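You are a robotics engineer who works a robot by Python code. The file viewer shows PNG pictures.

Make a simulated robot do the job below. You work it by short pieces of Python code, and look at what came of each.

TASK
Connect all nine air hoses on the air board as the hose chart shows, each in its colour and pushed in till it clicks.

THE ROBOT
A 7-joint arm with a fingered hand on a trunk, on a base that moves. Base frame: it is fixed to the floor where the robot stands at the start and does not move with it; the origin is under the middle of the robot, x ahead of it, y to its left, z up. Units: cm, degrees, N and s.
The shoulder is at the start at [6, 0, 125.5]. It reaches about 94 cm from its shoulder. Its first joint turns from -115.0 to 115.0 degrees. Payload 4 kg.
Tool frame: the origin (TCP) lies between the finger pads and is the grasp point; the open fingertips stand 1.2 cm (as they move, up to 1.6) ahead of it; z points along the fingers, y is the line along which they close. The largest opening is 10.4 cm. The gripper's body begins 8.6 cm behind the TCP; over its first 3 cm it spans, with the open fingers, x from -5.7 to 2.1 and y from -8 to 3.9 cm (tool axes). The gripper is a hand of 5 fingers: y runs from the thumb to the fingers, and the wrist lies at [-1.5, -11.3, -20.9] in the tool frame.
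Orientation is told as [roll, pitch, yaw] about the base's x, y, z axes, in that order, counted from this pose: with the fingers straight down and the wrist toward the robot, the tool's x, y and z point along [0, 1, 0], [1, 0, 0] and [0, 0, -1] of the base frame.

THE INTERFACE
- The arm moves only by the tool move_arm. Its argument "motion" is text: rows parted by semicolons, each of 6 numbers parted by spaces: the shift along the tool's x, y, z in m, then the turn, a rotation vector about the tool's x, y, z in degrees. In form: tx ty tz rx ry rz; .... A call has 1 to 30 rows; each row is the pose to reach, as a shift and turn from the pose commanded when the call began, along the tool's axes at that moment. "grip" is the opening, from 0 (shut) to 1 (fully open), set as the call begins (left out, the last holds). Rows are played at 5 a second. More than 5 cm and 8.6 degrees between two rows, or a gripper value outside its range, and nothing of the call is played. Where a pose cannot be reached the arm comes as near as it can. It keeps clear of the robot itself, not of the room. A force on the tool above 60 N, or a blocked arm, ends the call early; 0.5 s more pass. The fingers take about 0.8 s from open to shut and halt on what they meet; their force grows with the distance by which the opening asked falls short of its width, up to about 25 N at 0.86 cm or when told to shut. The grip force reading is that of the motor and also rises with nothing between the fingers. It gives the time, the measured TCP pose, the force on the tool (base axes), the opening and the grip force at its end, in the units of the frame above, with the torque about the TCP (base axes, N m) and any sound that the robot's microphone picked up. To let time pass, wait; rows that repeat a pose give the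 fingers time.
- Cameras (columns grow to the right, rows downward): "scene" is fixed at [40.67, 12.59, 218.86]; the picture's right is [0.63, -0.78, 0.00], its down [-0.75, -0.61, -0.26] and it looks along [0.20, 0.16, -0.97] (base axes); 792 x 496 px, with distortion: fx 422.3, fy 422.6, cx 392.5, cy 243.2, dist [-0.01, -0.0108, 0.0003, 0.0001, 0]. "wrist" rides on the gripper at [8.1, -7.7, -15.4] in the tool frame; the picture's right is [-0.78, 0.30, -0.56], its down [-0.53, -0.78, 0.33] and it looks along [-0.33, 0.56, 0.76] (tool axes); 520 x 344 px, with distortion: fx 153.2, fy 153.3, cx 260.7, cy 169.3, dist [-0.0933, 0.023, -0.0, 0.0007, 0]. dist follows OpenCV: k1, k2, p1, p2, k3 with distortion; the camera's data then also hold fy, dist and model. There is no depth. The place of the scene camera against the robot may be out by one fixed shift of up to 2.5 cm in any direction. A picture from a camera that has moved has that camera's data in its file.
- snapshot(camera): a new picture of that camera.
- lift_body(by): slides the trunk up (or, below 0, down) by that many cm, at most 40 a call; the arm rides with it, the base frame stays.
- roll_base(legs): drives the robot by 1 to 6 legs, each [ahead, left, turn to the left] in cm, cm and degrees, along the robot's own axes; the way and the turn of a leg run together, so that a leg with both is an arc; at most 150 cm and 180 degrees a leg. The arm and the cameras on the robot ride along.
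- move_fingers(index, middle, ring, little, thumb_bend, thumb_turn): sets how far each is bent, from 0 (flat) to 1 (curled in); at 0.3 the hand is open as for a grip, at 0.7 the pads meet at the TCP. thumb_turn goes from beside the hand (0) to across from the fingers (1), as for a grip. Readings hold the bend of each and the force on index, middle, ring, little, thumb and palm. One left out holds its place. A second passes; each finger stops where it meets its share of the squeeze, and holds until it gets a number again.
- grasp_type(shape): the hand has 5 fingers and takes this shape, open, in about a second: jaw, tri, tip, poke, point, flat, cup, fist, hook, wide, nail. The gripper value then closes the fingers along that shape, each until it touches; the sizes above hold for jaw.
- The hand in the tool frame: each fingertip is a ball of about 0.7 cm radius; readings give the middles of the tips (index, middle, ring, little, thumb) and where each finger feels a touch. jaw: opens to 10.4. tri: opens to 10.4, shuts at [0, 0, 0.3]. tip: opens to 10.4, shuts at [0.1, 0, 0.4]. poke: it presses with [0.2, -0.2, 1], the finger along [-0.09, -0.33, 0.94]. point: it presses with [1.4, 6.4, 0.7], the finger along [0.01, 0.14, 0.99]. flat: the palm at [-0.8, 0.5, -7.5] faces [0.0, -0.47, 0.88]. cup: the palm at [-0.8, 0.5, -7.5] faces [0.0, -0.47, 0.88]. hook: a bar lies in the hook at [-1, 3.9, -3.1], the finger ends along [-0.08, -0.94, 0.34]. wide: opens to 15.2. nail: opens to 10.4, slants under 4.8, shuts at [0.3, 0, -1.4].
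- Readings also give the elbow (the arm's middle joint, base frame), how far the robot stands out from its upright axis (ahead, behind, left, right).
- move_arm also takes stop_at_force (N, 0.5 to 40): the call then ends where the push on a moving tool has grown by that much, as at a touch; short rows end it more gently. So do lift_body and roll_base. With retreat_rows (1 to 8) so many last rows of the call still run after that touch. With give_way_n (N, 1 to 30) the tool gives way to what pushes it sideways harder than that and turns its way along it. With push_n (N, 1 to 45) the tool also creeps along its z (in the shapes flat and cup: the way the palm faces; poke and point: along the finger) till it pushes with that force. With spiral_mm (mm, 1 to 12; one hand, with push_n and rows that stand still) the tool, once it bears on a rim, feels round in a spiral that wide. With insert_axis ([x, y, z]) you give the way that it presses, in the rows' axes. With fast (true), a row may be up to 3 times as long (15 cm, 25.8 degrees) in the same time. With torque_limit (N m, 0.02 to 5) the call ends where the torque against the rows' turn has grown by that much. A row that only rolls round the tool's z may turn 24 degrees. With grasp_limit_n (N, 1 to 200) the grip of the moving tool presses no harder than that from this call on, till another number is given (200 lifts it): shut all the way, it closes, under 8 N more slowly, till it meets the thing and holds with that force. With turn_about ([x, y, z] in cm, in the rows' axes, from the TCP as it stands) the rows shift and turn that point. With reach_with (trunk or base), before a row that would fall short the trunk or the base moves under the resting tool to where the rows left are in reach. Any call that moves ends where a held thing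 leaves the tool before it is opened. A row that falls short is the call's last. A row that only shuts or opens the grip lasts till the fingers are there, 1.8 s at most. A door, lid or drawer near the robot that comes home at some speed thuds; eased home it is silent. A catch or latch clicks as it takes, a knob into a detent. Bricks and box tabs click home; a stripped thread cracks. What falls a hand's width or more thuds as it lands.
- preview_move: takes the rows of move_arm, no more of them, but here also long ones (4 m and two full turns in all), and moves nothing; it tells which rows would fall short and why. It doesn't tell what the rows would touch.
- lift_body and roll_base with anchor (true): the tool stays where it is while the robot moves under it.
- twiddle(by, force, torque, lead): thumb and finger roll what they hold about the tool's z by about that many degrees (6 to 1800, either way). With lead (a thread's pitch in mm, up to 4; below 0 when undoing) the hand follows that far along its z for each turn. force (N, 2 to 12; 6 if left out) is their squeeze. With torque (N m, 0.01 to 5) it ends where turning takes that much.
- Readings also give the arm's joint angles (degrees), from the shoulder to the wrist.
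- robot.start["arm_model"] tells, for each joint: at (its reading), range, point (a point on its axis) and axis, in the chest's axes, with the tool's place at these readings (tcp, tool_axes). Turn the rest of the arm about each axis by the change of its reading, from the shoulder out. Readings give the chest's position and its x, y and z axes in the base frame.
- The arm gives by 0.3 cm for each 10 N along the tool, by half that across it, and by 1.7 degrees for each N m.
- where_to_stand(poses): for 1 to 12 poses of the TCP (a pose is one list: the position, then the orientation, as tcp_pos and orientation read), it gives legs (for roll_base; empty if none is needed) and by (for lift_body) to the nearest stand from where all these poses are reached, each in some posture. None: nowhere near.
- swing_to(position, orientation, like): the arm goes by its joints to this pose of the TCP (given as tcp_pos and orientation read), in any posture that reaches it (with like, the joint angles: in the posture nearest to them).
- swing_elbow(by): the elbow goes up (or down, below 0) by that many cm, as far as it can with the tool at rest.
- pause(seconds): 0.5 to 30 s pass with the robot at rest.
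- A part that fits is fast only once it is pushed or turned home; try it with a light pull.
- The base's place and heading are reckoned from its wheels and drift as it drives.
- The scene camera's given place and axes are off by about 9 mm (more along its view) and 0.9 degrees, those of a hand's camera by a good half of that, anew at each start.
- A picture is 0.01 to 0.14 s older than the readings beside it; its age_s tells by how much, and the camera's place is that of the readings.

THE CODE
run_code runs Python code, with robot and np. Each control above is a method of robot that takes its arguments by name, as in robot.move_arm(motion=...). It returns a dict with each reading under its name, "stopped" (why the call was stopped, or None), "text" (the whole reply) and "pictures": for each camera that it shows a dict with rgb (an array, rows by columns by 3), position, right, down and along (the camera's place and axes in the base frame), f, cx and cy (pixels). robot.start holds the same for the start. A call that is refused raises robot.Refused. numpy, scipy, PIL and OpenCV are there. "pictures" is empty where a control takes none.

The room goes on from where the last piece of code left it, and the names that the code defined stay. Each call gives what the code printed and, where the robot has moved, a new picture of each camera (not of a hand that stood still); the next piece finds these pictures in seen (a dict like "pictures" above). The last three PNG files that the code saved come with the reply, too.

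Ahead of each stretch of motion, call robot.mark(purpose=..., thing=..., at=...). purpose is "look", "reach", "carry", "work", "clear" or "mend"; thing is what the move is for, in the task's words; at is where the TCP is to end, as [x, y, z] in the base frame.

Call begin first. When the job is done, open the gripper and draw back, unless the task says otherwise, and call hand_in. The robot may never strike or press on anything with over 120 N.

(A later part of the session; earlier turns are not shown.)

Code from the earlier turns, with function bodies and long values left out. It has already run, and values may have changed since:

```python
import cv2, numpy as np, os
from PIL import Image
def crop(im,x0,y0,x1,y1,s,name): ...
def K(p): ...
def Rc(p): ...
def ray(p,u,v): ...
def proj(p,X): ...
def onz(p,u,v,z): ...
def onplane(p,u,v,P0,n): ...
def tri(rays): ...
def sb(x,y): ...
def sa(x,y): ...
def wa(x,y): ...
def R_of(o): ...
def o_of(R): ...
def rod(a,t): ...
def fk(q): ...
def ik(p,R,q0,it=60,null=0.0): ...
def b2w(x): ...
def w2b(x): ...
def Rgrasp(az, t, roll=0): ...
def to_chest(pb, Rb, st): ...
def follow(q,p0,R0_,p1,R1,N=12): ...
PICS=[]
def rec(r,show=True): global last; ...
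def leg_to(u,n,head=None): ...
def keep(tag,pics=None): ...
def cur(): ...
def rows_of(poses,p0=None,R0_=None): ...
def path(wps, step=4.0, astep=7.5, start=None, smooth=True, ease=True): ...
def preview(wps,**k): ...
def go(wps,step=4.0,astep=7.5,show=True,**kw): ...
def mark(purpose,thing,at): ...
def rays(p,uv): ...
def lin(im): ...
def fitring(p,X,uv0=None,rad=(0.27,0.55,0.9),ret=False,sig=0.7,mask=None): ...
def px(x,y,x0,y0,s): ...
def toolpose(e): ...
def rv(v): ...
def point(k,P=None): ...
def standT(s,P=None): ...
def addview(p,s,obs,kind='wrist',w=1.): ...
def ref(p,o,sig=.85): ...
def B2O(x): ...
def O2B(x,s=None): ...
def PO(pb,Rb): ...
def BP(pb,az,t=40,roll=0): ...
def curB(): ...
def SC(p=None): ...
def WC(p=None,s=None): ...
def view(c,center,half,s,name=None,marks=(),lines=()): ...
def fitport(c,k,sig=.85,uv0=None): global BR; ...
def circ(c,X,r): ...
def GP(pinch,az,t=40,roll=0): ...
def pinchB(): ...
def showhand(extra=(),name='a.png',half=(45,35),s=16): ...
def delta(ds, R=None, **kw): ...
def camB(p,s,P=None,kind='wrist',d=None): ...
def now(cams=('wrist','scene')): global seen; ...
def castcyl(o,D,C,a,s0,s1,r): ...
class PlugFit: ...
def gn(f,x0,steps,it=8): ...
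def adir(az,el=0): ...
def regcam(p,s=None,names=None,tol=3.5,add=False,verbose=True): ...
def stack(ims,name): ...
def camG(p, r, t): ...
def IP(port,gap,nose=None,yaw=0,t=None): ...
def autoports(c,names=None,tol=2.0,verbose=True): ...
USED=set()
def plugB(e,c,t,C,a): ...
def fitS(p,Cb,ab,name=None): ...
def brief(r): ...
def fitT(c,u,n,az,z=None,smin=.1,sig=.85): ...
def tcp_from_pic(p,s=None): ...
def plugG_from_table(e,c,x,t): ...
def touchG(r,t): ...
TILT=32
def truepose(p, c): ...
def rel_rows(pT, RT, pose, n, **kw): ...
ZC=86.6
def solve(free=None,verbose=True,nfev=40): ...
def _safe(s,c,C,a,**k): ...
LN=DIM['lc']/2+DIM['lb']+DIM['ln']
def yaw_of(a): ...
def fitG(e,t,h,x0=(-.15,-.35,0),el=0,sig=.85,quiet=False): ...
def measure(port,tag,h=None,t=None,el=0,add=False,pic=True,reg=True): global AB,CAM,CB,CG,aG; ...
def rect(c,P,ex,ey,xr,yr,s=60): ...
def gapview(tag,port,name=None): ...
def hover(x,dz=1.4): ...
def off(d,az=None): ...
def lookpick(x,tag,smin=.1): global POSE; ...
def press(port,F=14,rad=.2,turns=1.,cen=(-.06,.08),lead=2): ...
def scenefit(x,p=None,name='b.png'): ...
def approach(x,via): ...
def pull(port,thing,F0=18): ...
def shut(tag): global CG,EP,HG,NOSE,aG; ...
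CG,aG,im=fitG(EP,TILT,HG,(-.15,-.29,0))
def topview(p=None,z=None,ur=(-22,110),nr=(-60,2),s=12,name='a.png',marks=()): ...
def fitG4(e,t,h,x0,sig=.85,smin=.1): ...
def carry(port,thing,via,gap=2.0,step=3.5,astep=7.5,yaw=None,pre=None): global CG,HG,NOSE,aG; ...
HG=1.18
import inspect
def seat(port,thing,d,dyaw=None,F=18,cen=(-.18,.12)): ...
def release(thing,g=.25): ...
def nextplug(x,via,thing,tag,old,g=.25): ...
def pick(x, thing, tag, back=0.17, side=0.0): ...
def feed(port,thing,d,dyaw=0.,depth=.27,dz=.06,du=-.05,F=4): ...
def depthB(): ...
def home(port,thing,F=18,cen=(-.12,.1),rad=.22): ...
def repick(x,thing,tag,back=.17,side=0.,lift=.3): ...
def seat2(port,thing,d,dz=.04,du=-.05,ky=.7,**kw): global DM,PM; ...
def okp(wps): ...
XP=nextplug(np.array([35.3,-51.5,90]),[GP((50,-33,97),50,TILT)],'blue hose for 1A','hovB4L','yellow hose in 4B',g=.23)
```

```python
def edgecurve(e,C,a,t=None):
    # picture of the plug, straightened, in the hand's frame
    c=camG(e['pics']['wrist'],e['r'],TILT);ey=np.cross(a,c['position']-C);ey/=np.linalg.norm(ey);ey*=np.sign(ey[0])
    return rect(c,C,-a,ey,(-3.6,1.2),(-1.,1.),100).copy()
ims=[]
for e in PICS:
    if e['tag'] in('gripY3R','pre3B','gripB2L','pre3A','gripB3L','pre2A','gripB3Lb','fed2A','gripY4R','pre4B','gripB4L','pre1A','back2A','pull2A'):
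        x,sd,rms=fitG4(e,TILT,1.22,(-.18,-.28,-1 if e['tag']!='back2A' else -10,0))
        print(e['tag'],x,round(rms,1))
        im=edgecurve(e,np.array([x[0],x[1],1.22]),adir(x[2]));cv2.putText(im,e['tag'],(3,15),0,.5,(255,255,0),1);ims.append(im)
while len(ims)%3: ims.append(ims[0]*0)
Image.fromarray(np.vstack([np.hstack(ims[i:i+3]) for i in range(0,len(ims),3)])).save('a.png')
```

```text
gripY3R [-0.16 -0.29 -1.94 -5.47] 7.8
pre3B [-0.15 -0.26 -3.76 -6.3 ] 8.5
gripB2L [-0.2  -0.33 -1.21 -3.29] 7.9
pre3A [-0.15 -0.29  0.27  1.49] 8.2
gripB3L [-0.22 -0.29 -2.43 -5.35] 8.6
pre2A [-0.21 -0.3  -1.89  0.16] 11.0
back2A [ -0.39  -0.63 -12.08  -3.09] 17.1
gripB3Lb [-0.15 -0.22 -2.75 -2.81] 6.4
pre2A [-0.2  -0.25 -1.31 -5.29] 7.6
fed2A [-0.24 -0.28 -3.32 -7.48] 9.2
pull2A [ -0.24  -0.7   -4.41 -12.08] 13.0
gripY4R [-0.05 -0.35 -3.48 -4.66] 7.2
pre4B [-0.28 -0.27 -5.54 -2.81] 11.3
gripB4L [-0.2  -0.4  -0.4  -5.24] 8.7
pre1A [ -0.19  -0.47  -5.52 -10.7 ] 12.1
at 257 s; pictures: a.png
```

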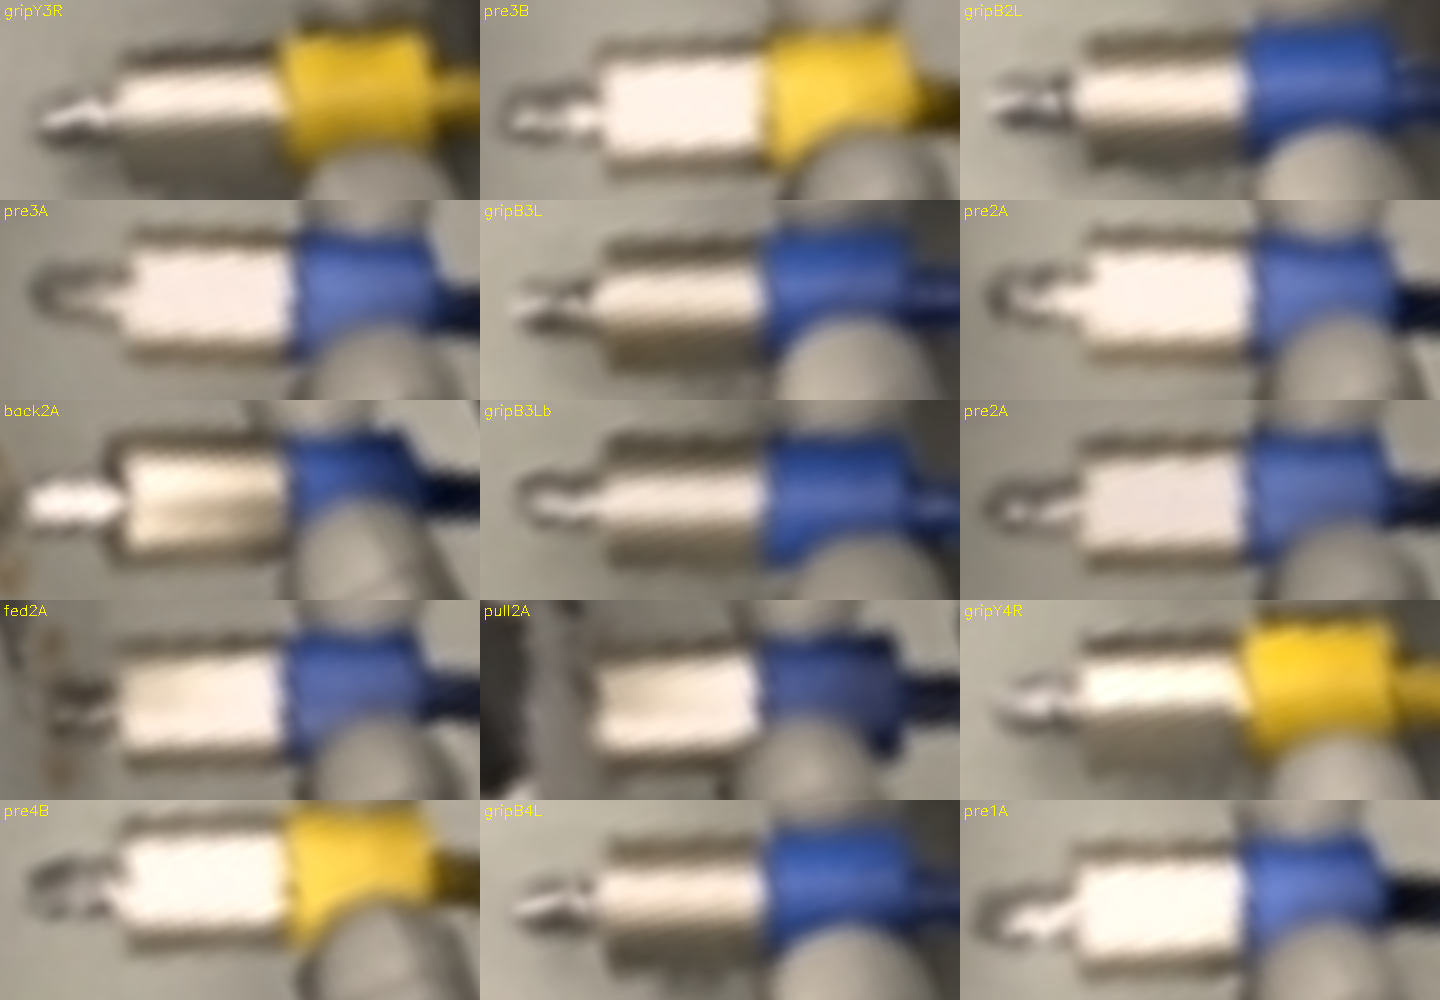

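```python
def pitchfix(port,yaw0,k=.75):
    # part of the apparent turn since the grip is a tilt about the pinch
    global CG,aG,CB,AB,EL
    e=PICS[-1];EL=float(np.clip(k*(yaw0-yaw_of(aG))/.47,-9,9))
    CG,aG,im=fitG(e,TILT,CG[2],(CG[0],CG[1],yaw_of(aG)+EL*.47),EL)
    CB,AB=plugB(e,CAM,TILT,CG,aG);N=CB+LN*AB;d=point(port)-N
    print('el',round(EL,1),'yaw',round(yaw_of(AB),1),'d',d);return d
print(PICS[-1]['tag'])
d=pitchfix('1A',1.6)
print(seat2('1A','blue hose for 1A',d,dz=.05,cen=(-.12,.08+LN*np.sin(np.radians(EL))*.8)))
```

```text
pre1A
in hand C [-0.19 -0.35  1.25] yaw 1.3 nose [-0.26  2.86  1.57] rms 12.7
el 5.7 yaw 0.4 d [-0.02  2.02 -0.21]
t=259.3 | stopped=stopped in row 6: the force on the tool changed by as much as was aske | width=0.59 | grasp_force=22.5 | finger forces=[20.1, 0.1, 0.0, 0.1, 20.4, 0.0] | joint angles=[12.3, 87.7, 52.6, 56.4, 64.8, -72.7, -20.2] {'touch': [[0.44, 0.55, -1.2], None, None, None, [0.35, -0.72, -1.28]]}
   tcpB [32.88 -7.16 92.29] F(u,n,z) [-0.7   0.08 -1.  ] mean  T [0.01 0.03 0.04]
depth 0.22 Fn -0.1 net 0.22
t=261.9 | stopped=None | width=0.7 | grasp_force=24.8 | finger forces=[26.2, 0.0, 0.0, 0.0, 23.1, 0.1] | joint angles=[11.1, 88.4, 52.8, 52.6, 65.7, -72.2, -22.5] {'touch': [[0.47, 0.67, -1.17], None, None, None, [0.38, -0.68, -1.2]], 'heard': 'snap'}
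   tcpB [32.85 -6.31 92.67] F(u,n,z) [  0.92 -13.26  -1.2 ] mean  T [ 0.14  0.01 -0.03]
[0.25, 0.94, -1.33] [0.2, -1.21, -1.62]
t=263.1 | stopped=None | width=0.62 | grasp_force=25.0 | finger forces=[22.1, 0.0, 0.0, 0.0, 19.5, 0.0] | joint angles=[11.8, 87.7, 52.6, 54.8, 65.3, -72.4, -21.3] {'touch': [[0.46, 0.54, -0.93], None, None, None, [0.42, -0.82, -1.36]]}
   tcpB [32.96 -6.38 92.6 ] F(u,n,z) [ 0.4   7.64 -0.8 ] mean  T [-0.12 -0.04  0.04]
PULL 7.638305149069561
True
at 263 s; pictures: scene, wrist, a.png, c.png
```

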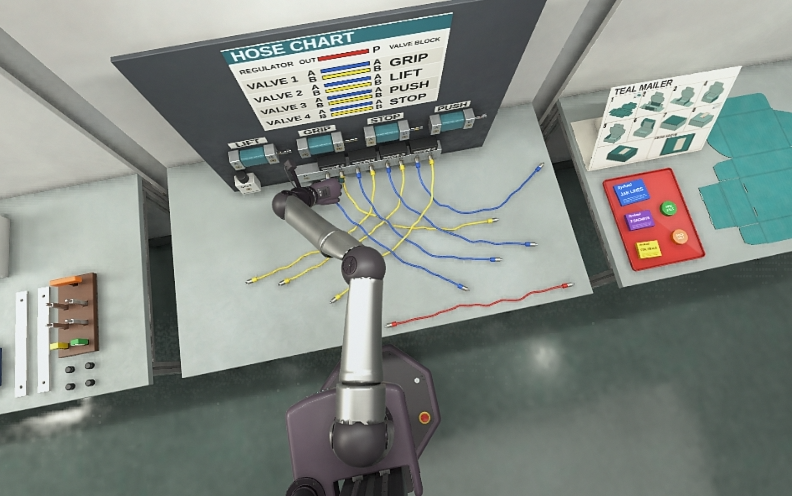

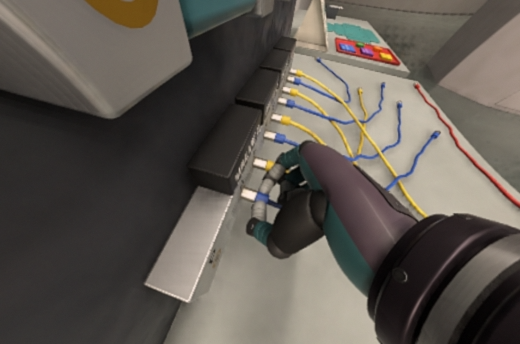

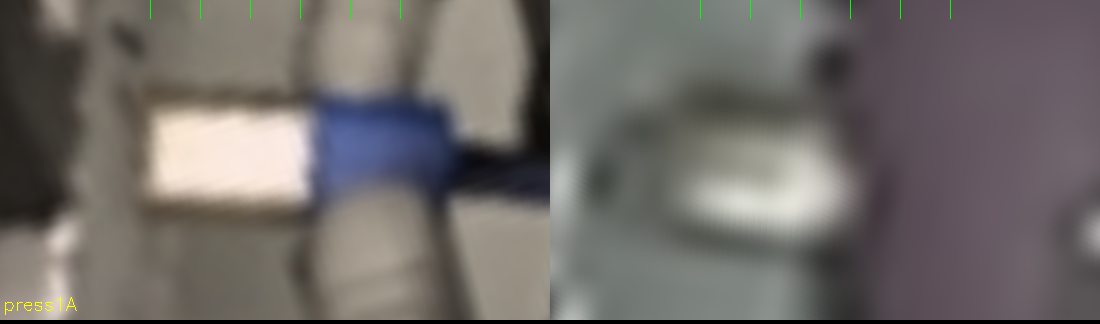

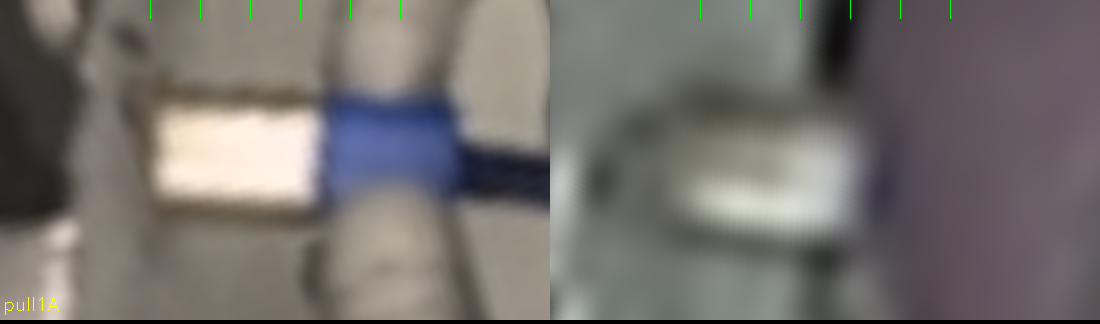

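```python
cs=SC();P=point('OUT')
v1=view(cs,proj(cs,P)[0]+[10,-15],(45,30),11,None,marks=list(proj(cs,[P,point('LA'),point('LB'),point('P')])))
e=[x for x in PICS if x['tag']=='hovB3L'][-1];c=WC(e['pics']['wrist'])
v2=view(c,proj(c,P)[0]+[10,8],(45,30),11,None,marks=list(proj(c,[P])))
stack([v1,v2],'a.png');topview(name='b.png');print([x['tag'] for x in PICS])
```

```text
['stand', 'tip', 'app1', 'app2', 'app3', 'touch', 'closed', 'lift', 'nail', 'nailtouch', 'nailclosed', 'naillift', 'pre4A', 'near4A', 'push4A', 'push4Ab', 'spiral4A', 'push4Ac', 'push4Ad', 'unload', 'unload2', 'unload3', 'unload4', 'laid', 'pre2', 'closed2', 'lift2', 'laid2', 'closed3', 'lift3', 'pre4Ab', 'in4A', 'in4Ab', 'in4Ac', 'un4A', 'pull4A', 'wig4A', 'pull4Ab', 'hovY1', 'cl_Y1', 'pre1B', 'press1B', 'press1B', 'pull1B', 'hovY2', 'cl_Y2', 'pre2B', 'laidY2', 'hovY2b', 'cl_Y2b', 'pre2B', 'pre2Bb', 'press2B', 'press2B', 'pull2B', 'hovY3R', 'gripY3R', 'pre3B', 'press3B', 'pull3B', 'hovB2L', 'gripB2L', 'pre3A', 'press3A', 'pull3A', 'hovB3L', 'gripB3L', 'pre2A', 'press2A', 'back2A', 'level2A', 'level2Ab', 'level2Ac', 'gripB3Lb', 'pre2A', 'fed2A', 'press2A', 'pull2A', 'hovY4R', 'swY4R', 'gripY4R', 'pre4B', 'press4B', 'pull4B', 'hovB4L', 'gripB4L', 'pre1A', 'press1A', 'pull1A']
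at 263 s; pictures: a.png, b.png
```

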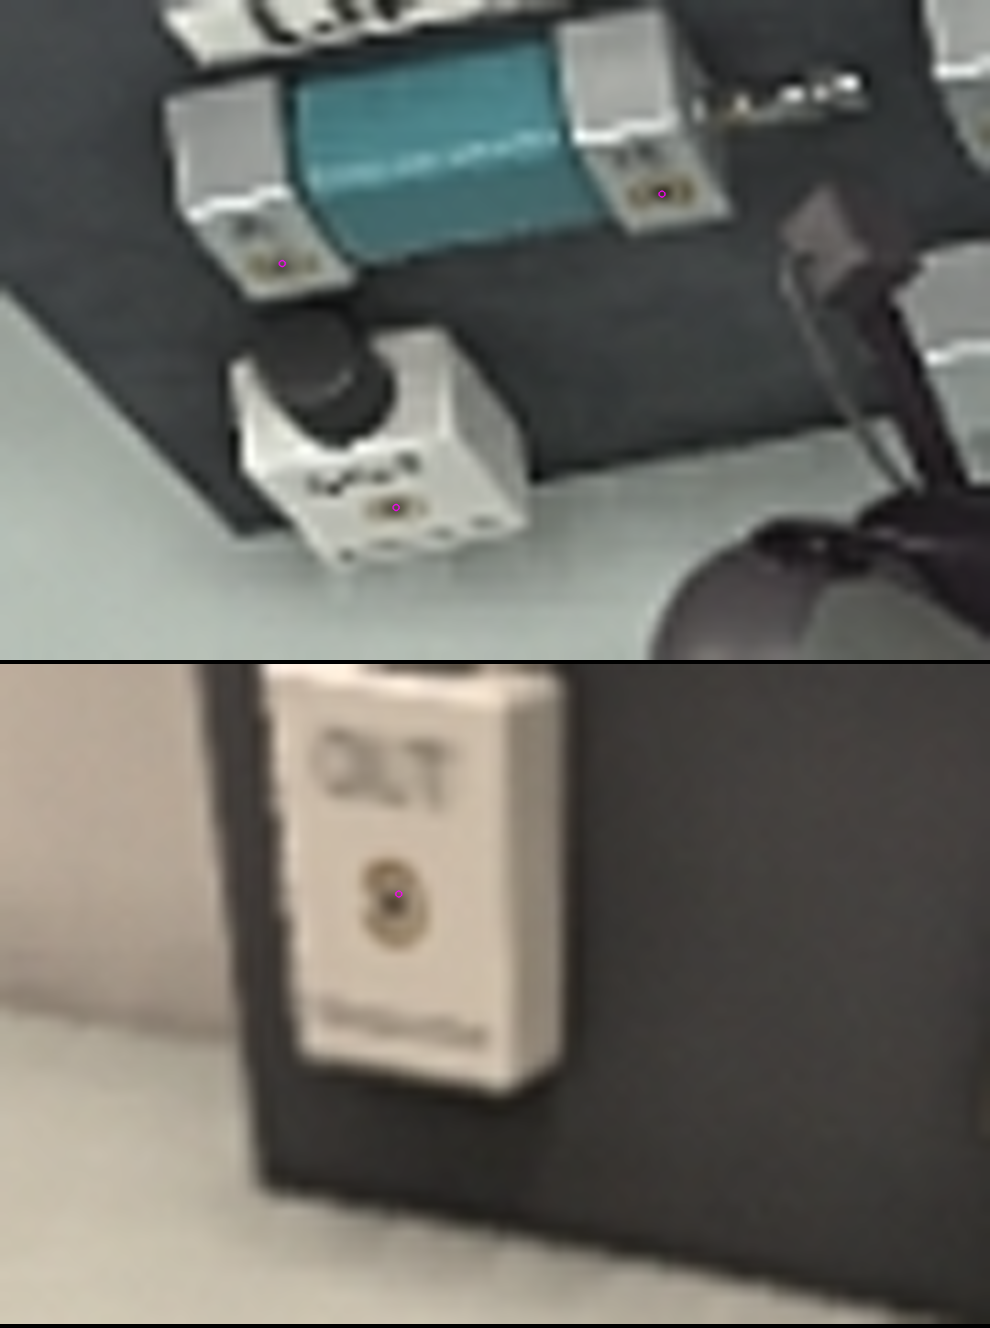

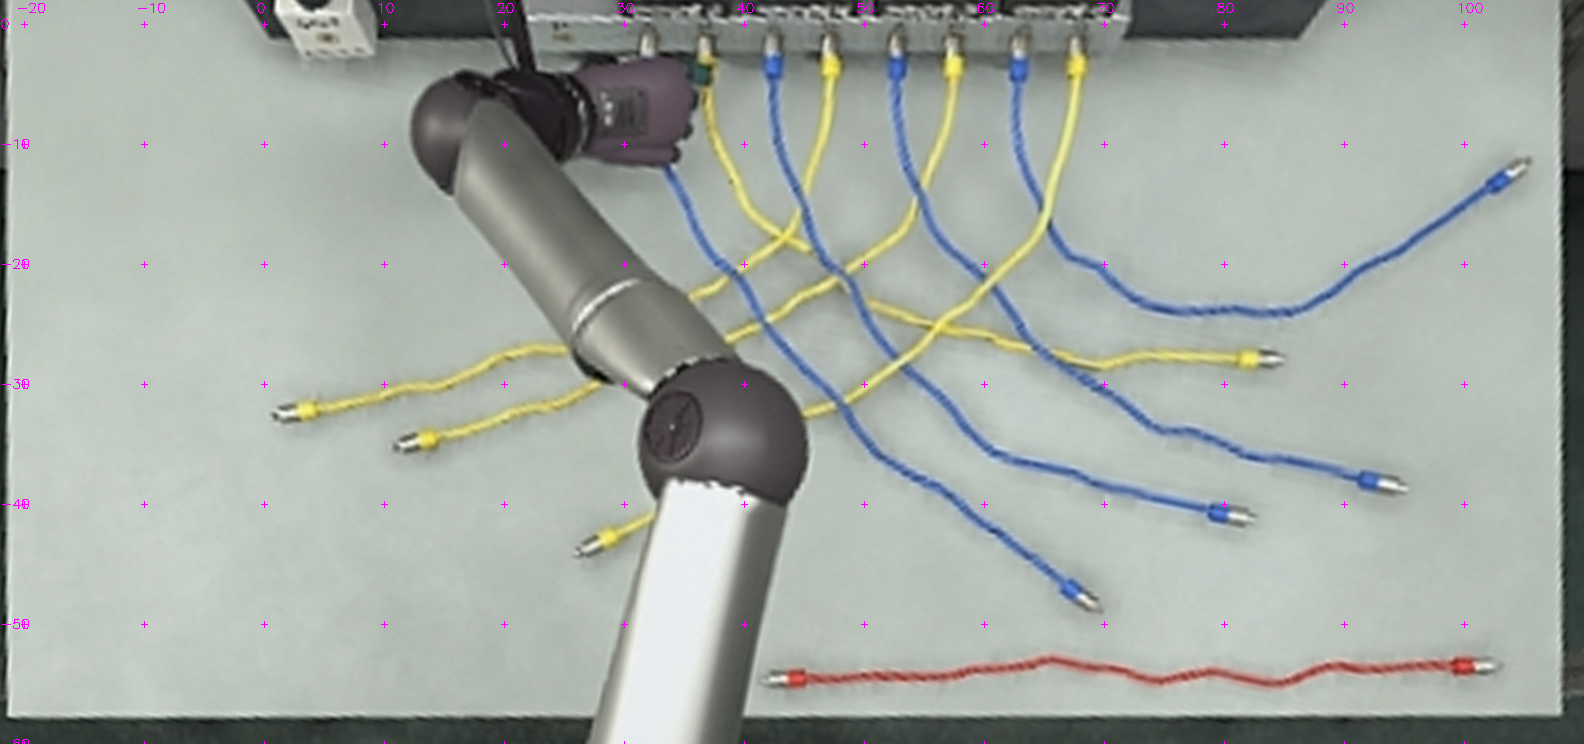

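```python
x,im=scenefit([44.3,-54.5,90])
XP=nextplug(x,[GP((39,-33,97),50,TILT)],'red hose for OUT','hovRL','blue hose in 1A',g=.23)
print(XP)
```

```text
scene fit [ 44.39 -54.53  91.39] rms 17.0
16 every row is in reach
fingertips at the last pose, as now bent (base frame): [[48.7, 18.1, 88.0], [50.7, 15.1, 91.3], [52.0, 13.8, 91.0], [53.0, 13.0, 90.8], [47.3, 16.3, 88.3]]
t=268.7 | stopped=None | width=2.51 | grasp_force=0.1 | finger forces=[0.0, 0.0, 0.0, 0.0, 0.1, 0.0] | joint angles=[111.2, 87.6, 43.8, 120.2, -41.8, 15.1, -39.8] {}
   tcpB [ 44.21 -54.46  87.03] F(u,n,z) [ 0.19 -0.23  0.4 ] mean  T [-0.01  0.01  0.01]
   miss [ 0.26 -0.13  0.29] 0.64
on table [ 44.37 -54.48  89.46] rms 6.5
pinch [ 44.6  -54.56  88.17]
[ 44.37 -54.48  89.46]
at 269 s; pictures: scene, wrist, a.png
```

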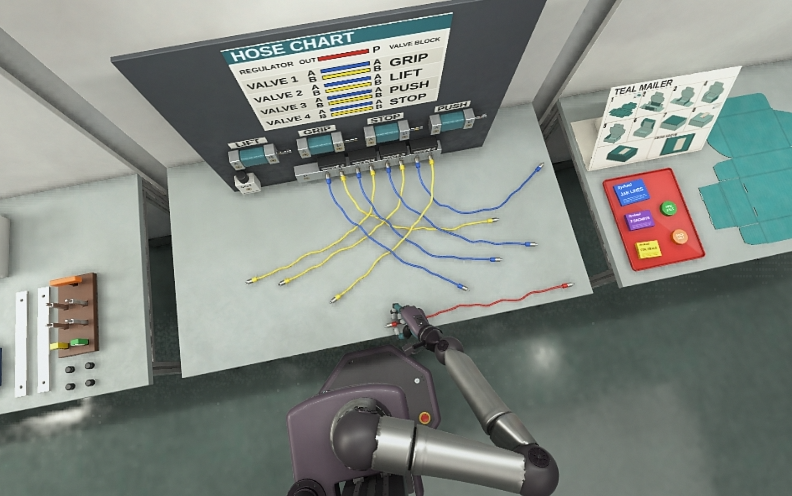

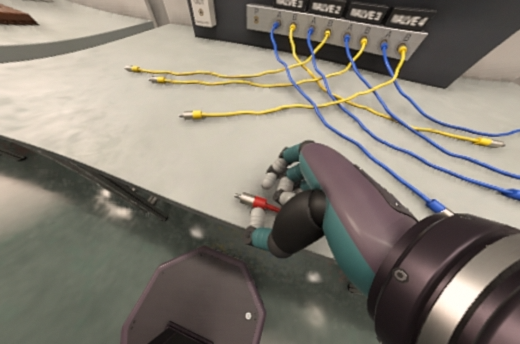

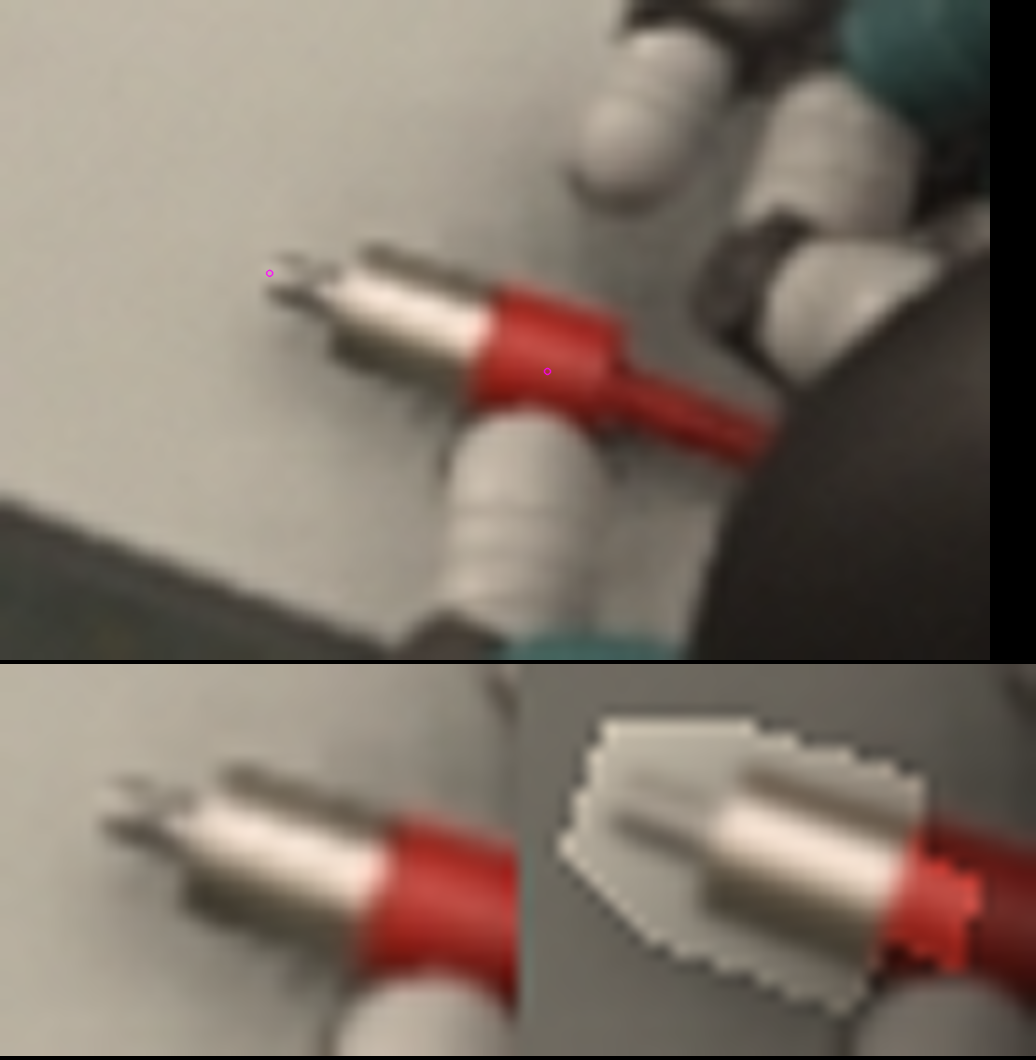

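```python
if pick(XP,'red hose for OUT','gripRL'):
    YAW0=yaw_of(aG)
    wps=[off((0,0,3)),BP((34,-48,100),80,TILT),BP((18,-35,107),45,TILT),BP((8.5,-17,105.5),6,TILT)]
    pr=preview(wps,step=3.5)
    if 'every row is in reach' in pr['text']:
        mark('carry','red hose for OUT',IP('OUT',2)[0])
        r=go(wps,step=3.5,grip=0.0,grasp_limit_n=25)
        print(touchG(r,TILT))
```

```text
corr [-0.05  0.1  -1.41  0.4  -0.6  -2.04]
t=270.2 | stopped=None | width=2.49 | grasp_force=0.0 | finger forces=[2.0, 0.0, 0.0, 0.0, 2.2, 0.0] | joint angles=[111.1, 89.7, 41.7, 119.5, -42.6, 11.5, -40.3] {'touch': [[-0.3, 2.3, -0.81], None, None, None, [-0.15, -2.31, -0.78]]}
   tcpB [ 44.13 -54.24  85.49] F(u,n,z) [-0.14 -1.27  4.9 ] mean [ 0.54 -0.88  6.98] T [ 0.03 -0.09 -0.01]
t=271.4 | stopped=None | width=0.91 | grasp_force=7.2 | finger forces=[6.9, 0.1, 0.1, 0.0, 6.2, 0.0] | joint angles=[111.0, 89.7, 41.7, 119.5, -42.6, 11.4, -40.3] {'touch': [[0.18, 0.63, -1.26], None, None, None, [0.28, -0.78, -1.44]]}
   tcpB [ 44.09 -54.22  85.46] F(u,n,z) [-0.33 -0.39  2.2 ] mean [0.26 0.01 2.99] T [-0.01 -0.01  0.01]
touchG [-0.08 -0.52  1.27] [0.41, 1.03, -1.37] [0.26, -1.4, -1.57]
h 1.1399999999999864 1.1883731802923991
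in hand C [-0.22 -0.28  1.19] yaw 0.8 nose [-0.26  2.95  1.19] rms 8.1
19 every row is in reach
fingertips at the last pose, as now bent (base frame): [[44.3, 68.3, 106.7], [41.6, 66.6, 109.1], [40.3, 65.2, 108.9], [39.5, 64.2, 108.8], [42.2, 69.4, 106.8]]
t=276.6 | stopped=None | width=0.67 | grasp_force=11.6 | finger forces=[10.5, 0.2, 0.0, 0.1, 10.4, 0.1] | joint angles=[-8.9, 71.5, 53.9, 67.2, 80.2, -89.3, -12.8] {'touch': [[0.39, 0.54, -1.34], None, None, None, [0.41, -0.79, -1.39]]}
   tcpB [  8.45 -16.88 105.33] F(u,n,z) [-0.17 -0.27  0.2 ] mean  T [-0.01 -0.01  0.01]
   miss [-0.05  0.12 -0.17] 0.56
[-0.12 -0.38  1.37]
at 277 s; pictures: scene, wrist, b.png
```

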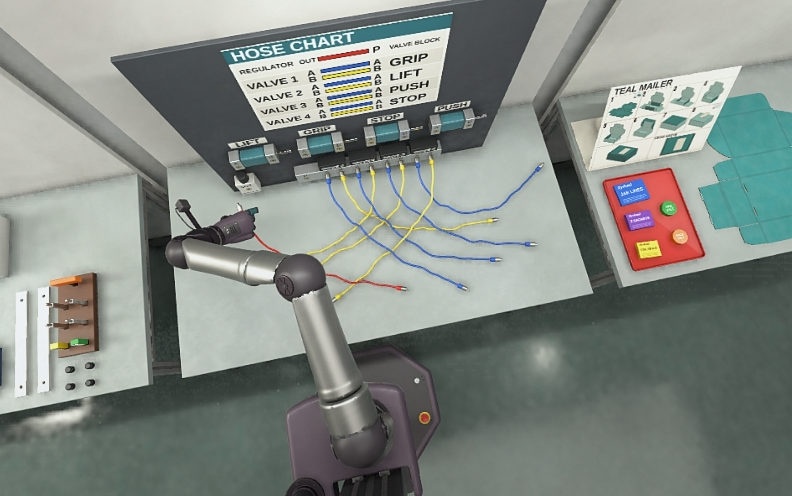

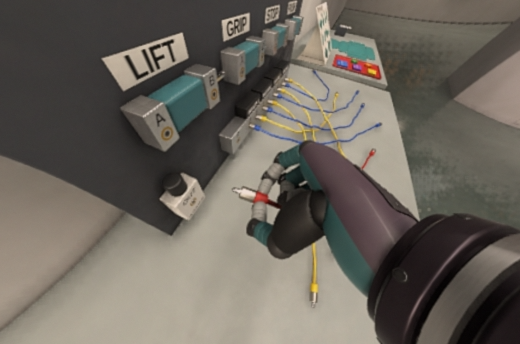

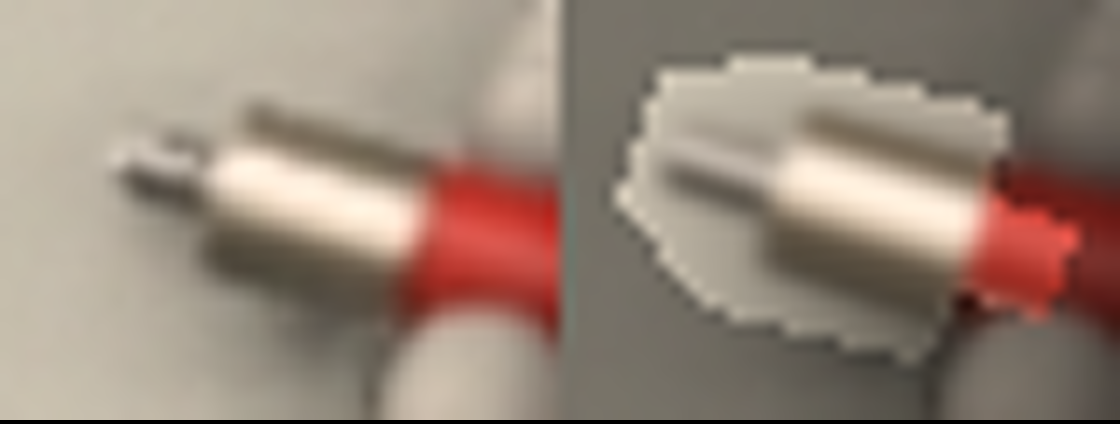

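```python
now();e=keep('highRL');c=regcam(seen['wrist'],tol=5,add=True)
CG,aG,im=fitG(e,TILT,HG,(CG[0],CG[1],yaw_of(aG)))
solve()
for p in ['OUT','P','LA','LB','GA','GB','SA','SB','PA','PB']: print(p,point(p))
mark('carry','red hose for OUT',IP('OUT',2)[0])
r=rec(robot.lift_body(by=-11))
d=carry('OUT','red hose for OUT',[],pre=[BP((7.9,-15,93.3),2,TILT)]);print(d)
```

```text
OUT [ 0.1  -0.33] 5.6 ok; P [-0.01 -0.47] 4.7 ok; LA [ 0.62 -0.09] 5.9 ok; LB [0.17 0.18] 6.1 ok; GA [-0.03  0.05] 4.2 ok; GB [3.07 2.16] 8.0 REJ; SA [-0.82  1.21] 11.1 REJ; SB [0.64 5.62] 14.4 REJ; PA [ 1.8  -2.06] 16.6 REJ; PB [-1.55 -0.7 ] 18.4 REJ; 
   reg d [-0.08 -0.    0.1  -0.09  0.06 -0.04] rms 0.11 5
in hand C [-0.1  -0.26  1.19] yaw 0.5 nose [-0.12  2.97  1.19] rms 13.3
wp [ 0.17 -0.14  1.1 ] +- [0.03 0.05 0.06]
wr [-0.24  0.83 -0.04] +- [0.05 0.06 0.08]
sp [-0.03  0.95  0.14] +- [0.22 0.27 0.2 ]
sr [-0.62  0.19  0.07] +- [0.12 0.09 0.04]
st0 [-0.07  0.8  -0.28] +- [0.23 0.23 0.23]
st1 [ 0.17  0.73 -0.87] +- [0.05 0.05 0.08]
uP [25.87] +- [0.02]
v [32.68  4.4   9.71] +- [0.02 0.01 0.01]
c [ 9.56  9.79 18.99] +- [0.03 0.01 0.02]
low [-4.6  93.89] +- [0.02 0.06]
high [ -4.62 109.38] +- [0.03 0.07]
out [ 7.4  -4.65 93.93] +- [0.03 0.03 0.06]
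zc [86.59] +- [0.03]
fs [-0.18] +- [0.1]
OUT [ 7.4  -4.65 93.93]
P [25.87 -4.6  93.89]
LA [  9.56  -4.62 109.38]
LB [ 19.35  -4.62 109.38]
GA [ 28.55  -4.62 109.38]
GB [ 38.34  -4.62 109.38]
SA [ 47.54  -4.62 109.38]
SB [ 57.32  -4.62 109.38]
PA [ 66.52  -4.62 109.38]
PB [ 76.31  -4.62 109.38]
t=278.6 | stopped=None | width=0.67 | grasp_force=11.0 | finger forces=[10.4, 0.0, 0.0, 0.1, 10.5, 0.0] | joint angles=[-8.7, 71.6, 54.3, 67.3, 79.8, -89.5, -12.8] {'touch': [[0.35, 0.54, -1.24], None, None, None, [0.39, -0.77, -1.39]]}
   tcpB [  8.29 -16.97  94.44] F(u,n,z) [-0.11  0.3  -0.2 ] mean  T [0.01 0.02 0.  ]
4 every row is in reach
fingertips at the last pose, as now bent (base frame): [[48.3, 74.4, 94.0], [45.3, 72.5, 97.1], [44.0, 71.2, 96.8], [43.1, 70.3, 96.6], [46.5, 75.7, 94.0]]
t=280.1 | stopped=None | width=0.67 | grasp_force=11.4 | finger forces=[11.8, 0.0, 0.1, 0.0, 11.7, 0.0] | joint angles=[-18.7, 82.7, 52.0, 35.4, 80.3, -88.9, -25.2] {'touch': [[0.33, 0.47, -1.36], None, None, None, [0.27, -0.81, -1.44]]}
   tcpB [ 7.56 -9.67 92.6 ] F(u,n,z) [-0.36 -0.67  0.4 ] mean  T [0.   0.   0.01]
   miss [-0.02 -0.05 -0.15] 0.36
touchG [-0.17 -0.49  1.35]
OUT [-0.03 -0.6 ] 7.4 ok; P [ 0.18 -0.92] 5.8 REJ; 
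   reg d [-0.04 -0.02 -0.03 -0.02  0.03  0.01] rms 0.01 1
in hand C [-0.25 -0.34  1.27] yaw -1.7 nose [-0.15  2.89  1.27] rms 11.6
nose [ 7.42 -6.91 93.71] yaw -2.1 pitch -0.3 port-nose [-0.01  2.26  0.22]
[-0.01  2.26  0.22]
at 280 s; pictures: scene, wrist, a.png
```

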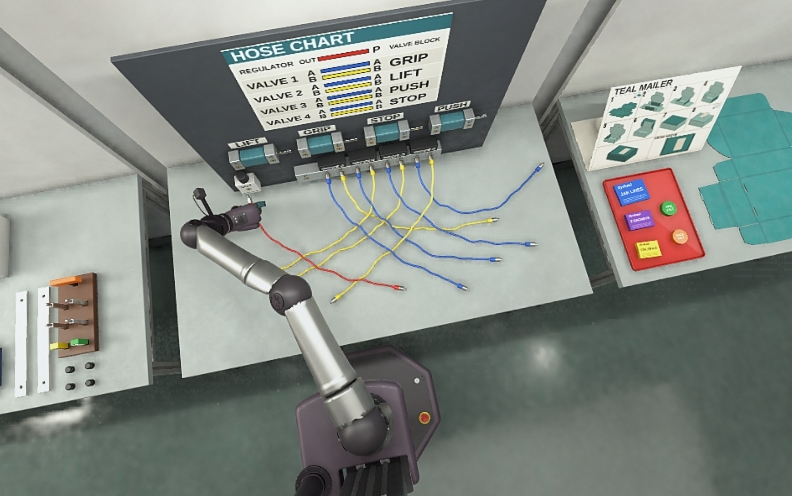

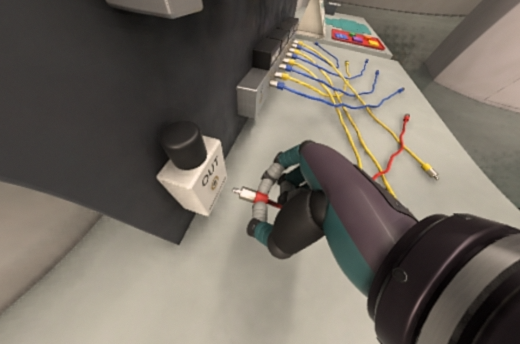

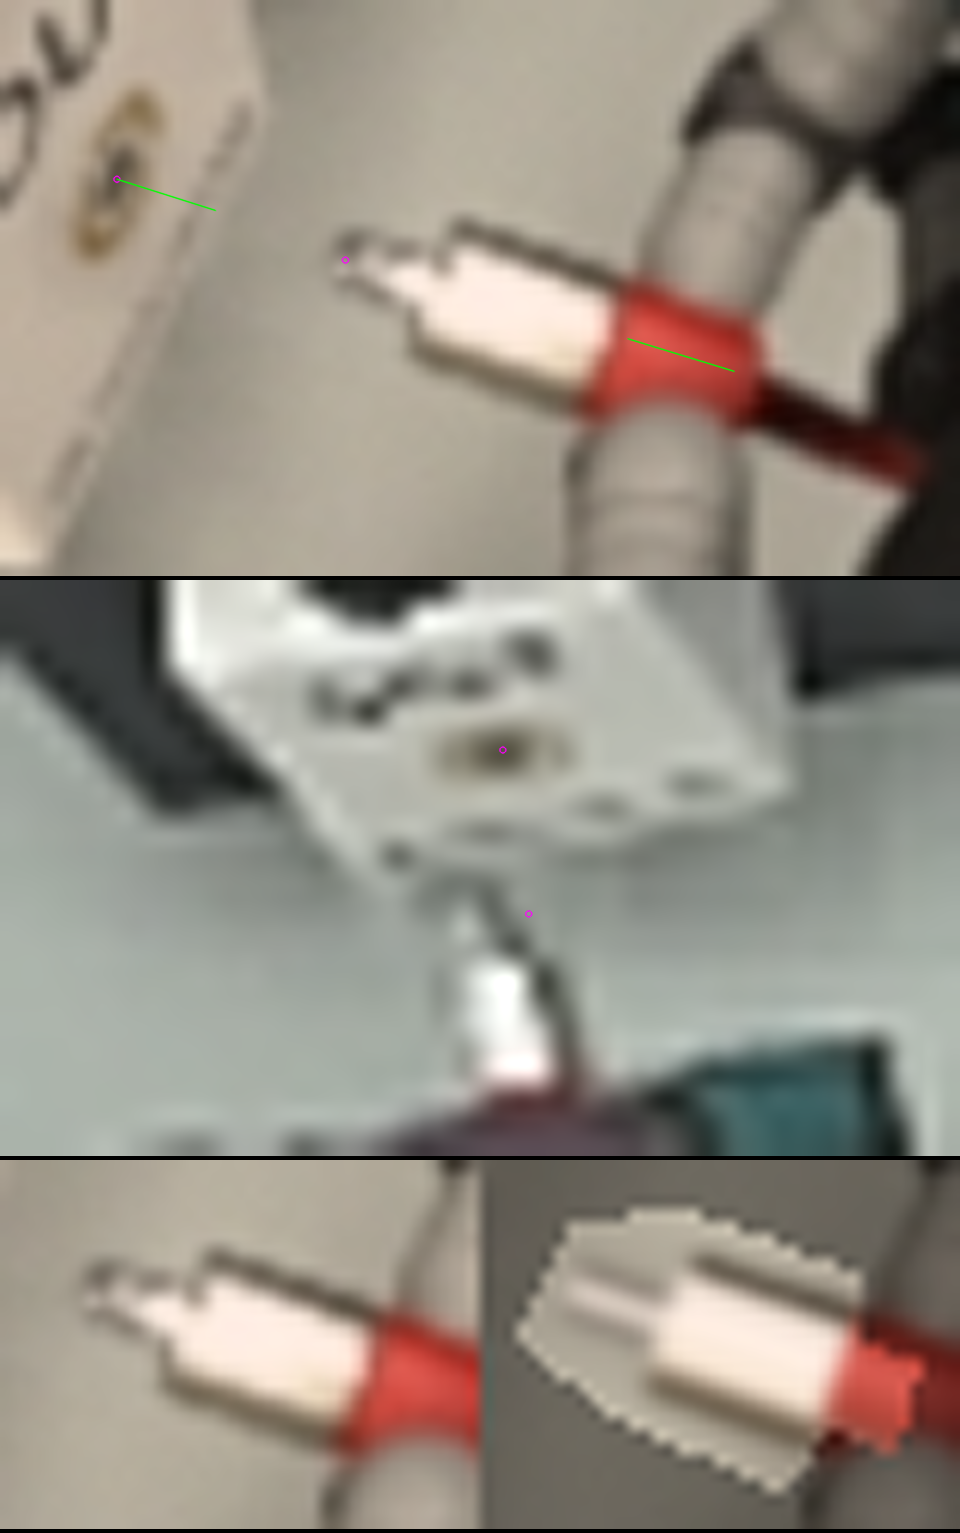

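```python
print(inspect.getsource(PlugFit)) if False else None
def jointfit(e,port,cw=None,h=1.22,show=False,smin=.3,quiet=False,sh=.07):
    cw=cw or regcam(e['pics']['wrist'],tol=5,verbose=False)
    cs=SC(e['pics']['scene'])
    import io,contextlib
    with contextlib.redirect_stdout(io.StringIO()):
        Cg,ag,_=fitG(e,TILT,h,(-.18,-.28,0))
    C0,a0=plugB(e,cw,TILT,Cg,ag);N0=C0+LN*a0
    rC=(cw['position']-C0);rC/=rC[2];rN=(cw['position']-N0);rN/=rN[2]
    def pose(x):
        C=C0+rC*x[0];N=N0+rN*x[1];a=(N-C)/np.linalg.norm(N-C);return C,a
    x=np.zeros(2);best=None
    F=PlugFit(cs,*pose([0,.15]),sig=.6,smin=smin,pad=.7,ss=5,knots=(2,5,2))
    res=[]
    for dc in (-.3,-.15,0,.15,.3):
        row=[]
        for dn in np.arange(-.6,1.3,.1): row.append((F.res(*pose([dc,dn]))**2).mean())
        res.append(row)
    res=np.array(res);dn=np.arange(-.6,1.3,.1)
    if not quiet: print(e['tag'],'yaw',round(yaw_of(ag),1),'best dn for dc',dn[res.argmin(1)].round(1),'rms',np.sqrt(res.min(1)).round(1))
    k=res[2].argmin()
    return F.show(*pose([0,dn[k]]),16)
ims=[]
US=set(USED)
for e in PICS:
    if e['tag'] in('pre3B','pre3A','pre2A','pre4B','pre1A','preOUT','pre1B'):
        port=e['tag'][3:];USED.clear();USED.update(US-{port})
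        ims.append(cv2.resize(jointfit(e,port),(480,300)))
USED.clear();USED.update(US)
while len(ims)%3: ims.append(ims[0]*0)
Image.fromarray(np.vstack([np.hstack(ims[i:i+3]) for i in range(0,len(ims),3)])).save('a.png')
```

```text
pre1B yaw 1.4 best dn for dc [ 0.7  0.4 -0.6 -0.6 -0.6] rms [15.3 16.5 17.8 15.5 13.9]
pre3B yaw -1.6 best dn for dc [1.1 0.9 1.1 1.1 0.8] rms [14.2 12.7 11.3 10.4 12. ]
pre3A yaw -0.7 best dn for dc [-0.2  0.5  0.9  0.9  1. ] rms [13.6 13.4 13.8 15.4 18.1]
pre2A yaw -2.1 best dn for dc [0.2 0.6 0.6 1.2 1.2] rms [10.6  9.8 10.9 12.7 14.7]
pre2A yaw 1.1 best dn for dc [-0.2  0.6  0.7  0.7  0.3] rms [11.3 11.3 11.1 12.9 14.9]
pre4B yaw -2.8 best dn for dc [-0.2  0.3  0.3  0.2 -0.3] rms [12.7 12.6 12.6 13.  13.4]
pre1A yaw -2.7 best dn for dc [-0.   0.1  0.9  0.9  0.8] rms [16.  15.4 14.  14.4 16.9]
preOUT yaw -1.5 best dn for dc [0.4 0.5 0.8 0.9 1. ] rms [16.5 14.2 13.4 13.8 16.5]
at 280 s; pictures: a.png
```

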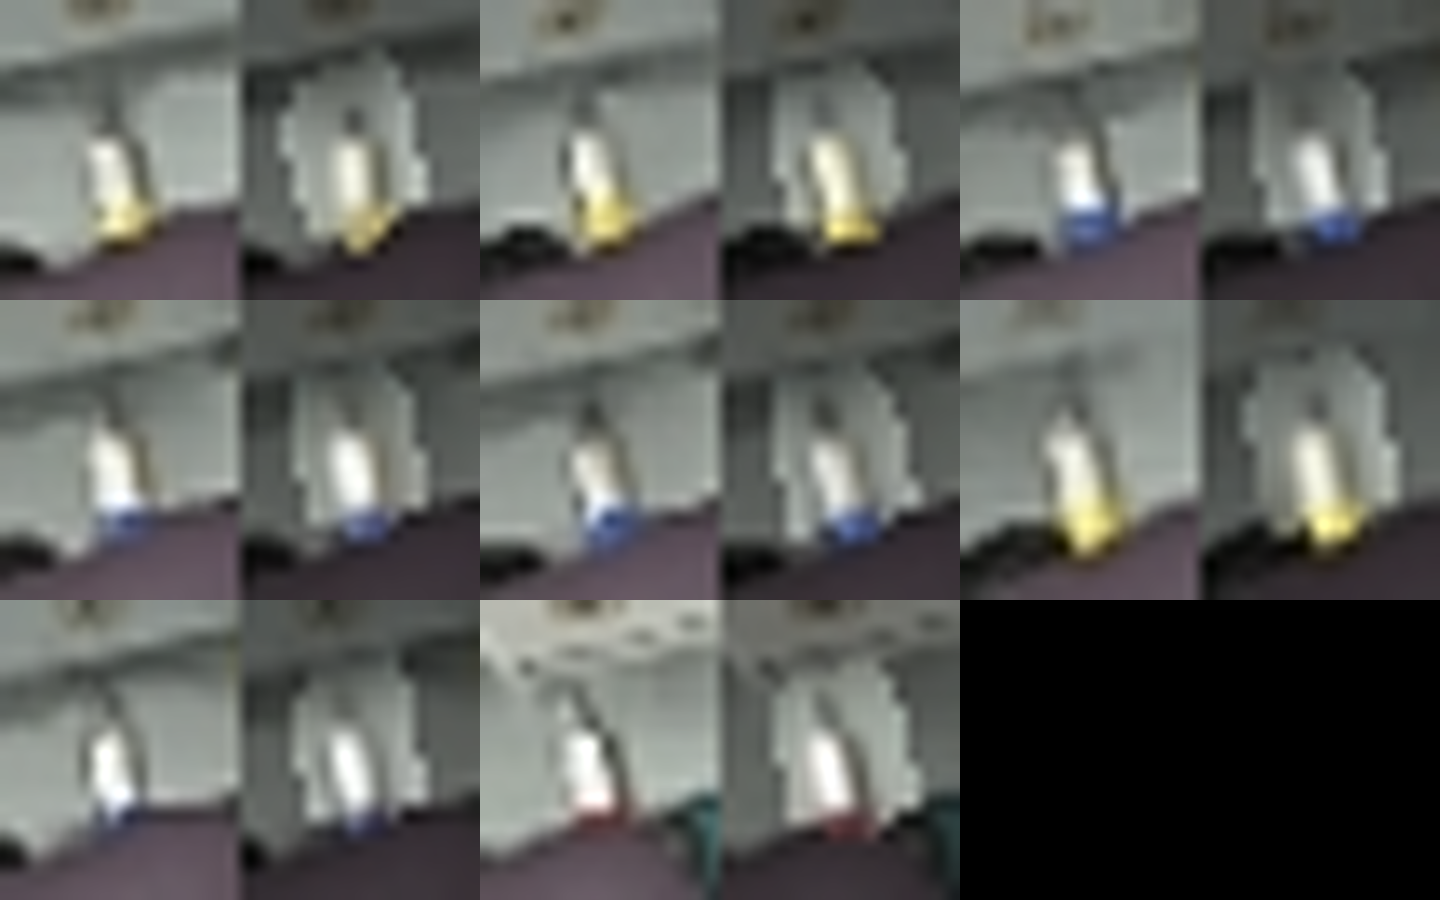

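```python
import io,contextlib
def scenestrip(e,port,h=1.22,cw=None,s=70):
    cw=cw or regcam(e['pics']['wrist'],tol=5,verbose=False);cs=SC(e['pics']['scene'])
    with contextlib.redirect_stdout(io.StringIO()): Cg,ag,_=fitG(e,TILT,h,(-.18,-.28,0))
    C0,a0=plugB(e,cw,TILT,Cg,ag);l=np.cross(a0,cs['position']-C0);l/=np.linalg.norm(l)
    im=rect(cs,C0,l,a0,(-1.7,1.7),(-.7,6.5),s).copy()
    for u in (-.65,.65): cv2.line(im,(int((1.7+u)*s),int((6.5-2.26)*s)),(int((1.7+u)*s),int((6.5-.68)*s)),(0,255,0),1)
    cv2.circle(im,(int(1.7*s),int((6.5-LN)*s)),3,(255,0,255),1)
    P=point(port);q=onplane(cs,proj(cs,P)[0],C0,np.cross(l,a0)) if False else None
    cv2.putText(im,e['tag'],(3,15),0,.5,(255,255,0),1);return im
ims=[]
for e in PICS:
    if e['tag'] in('pre3B','pre3A','pre2A','pre4B','pre1A','preOUT','pre1B','back2A','highRL'):
        port=e['tag'][3:] if e['tag'][:3]=='pre' else '2A';USED.clear();USED.update(US-{port})
        ims.append(scenestrip(e,port))
USED.clear();USED.update(US)
while len(ims)%5: ims.append(ims[0]*0)
Image.fromarray(np.vstack([np.hstack(ims[i:i+5]) for i in range(0,len(ims),5)])).save('a.png')
```

```text
at 280 s; pictures: a.png
```

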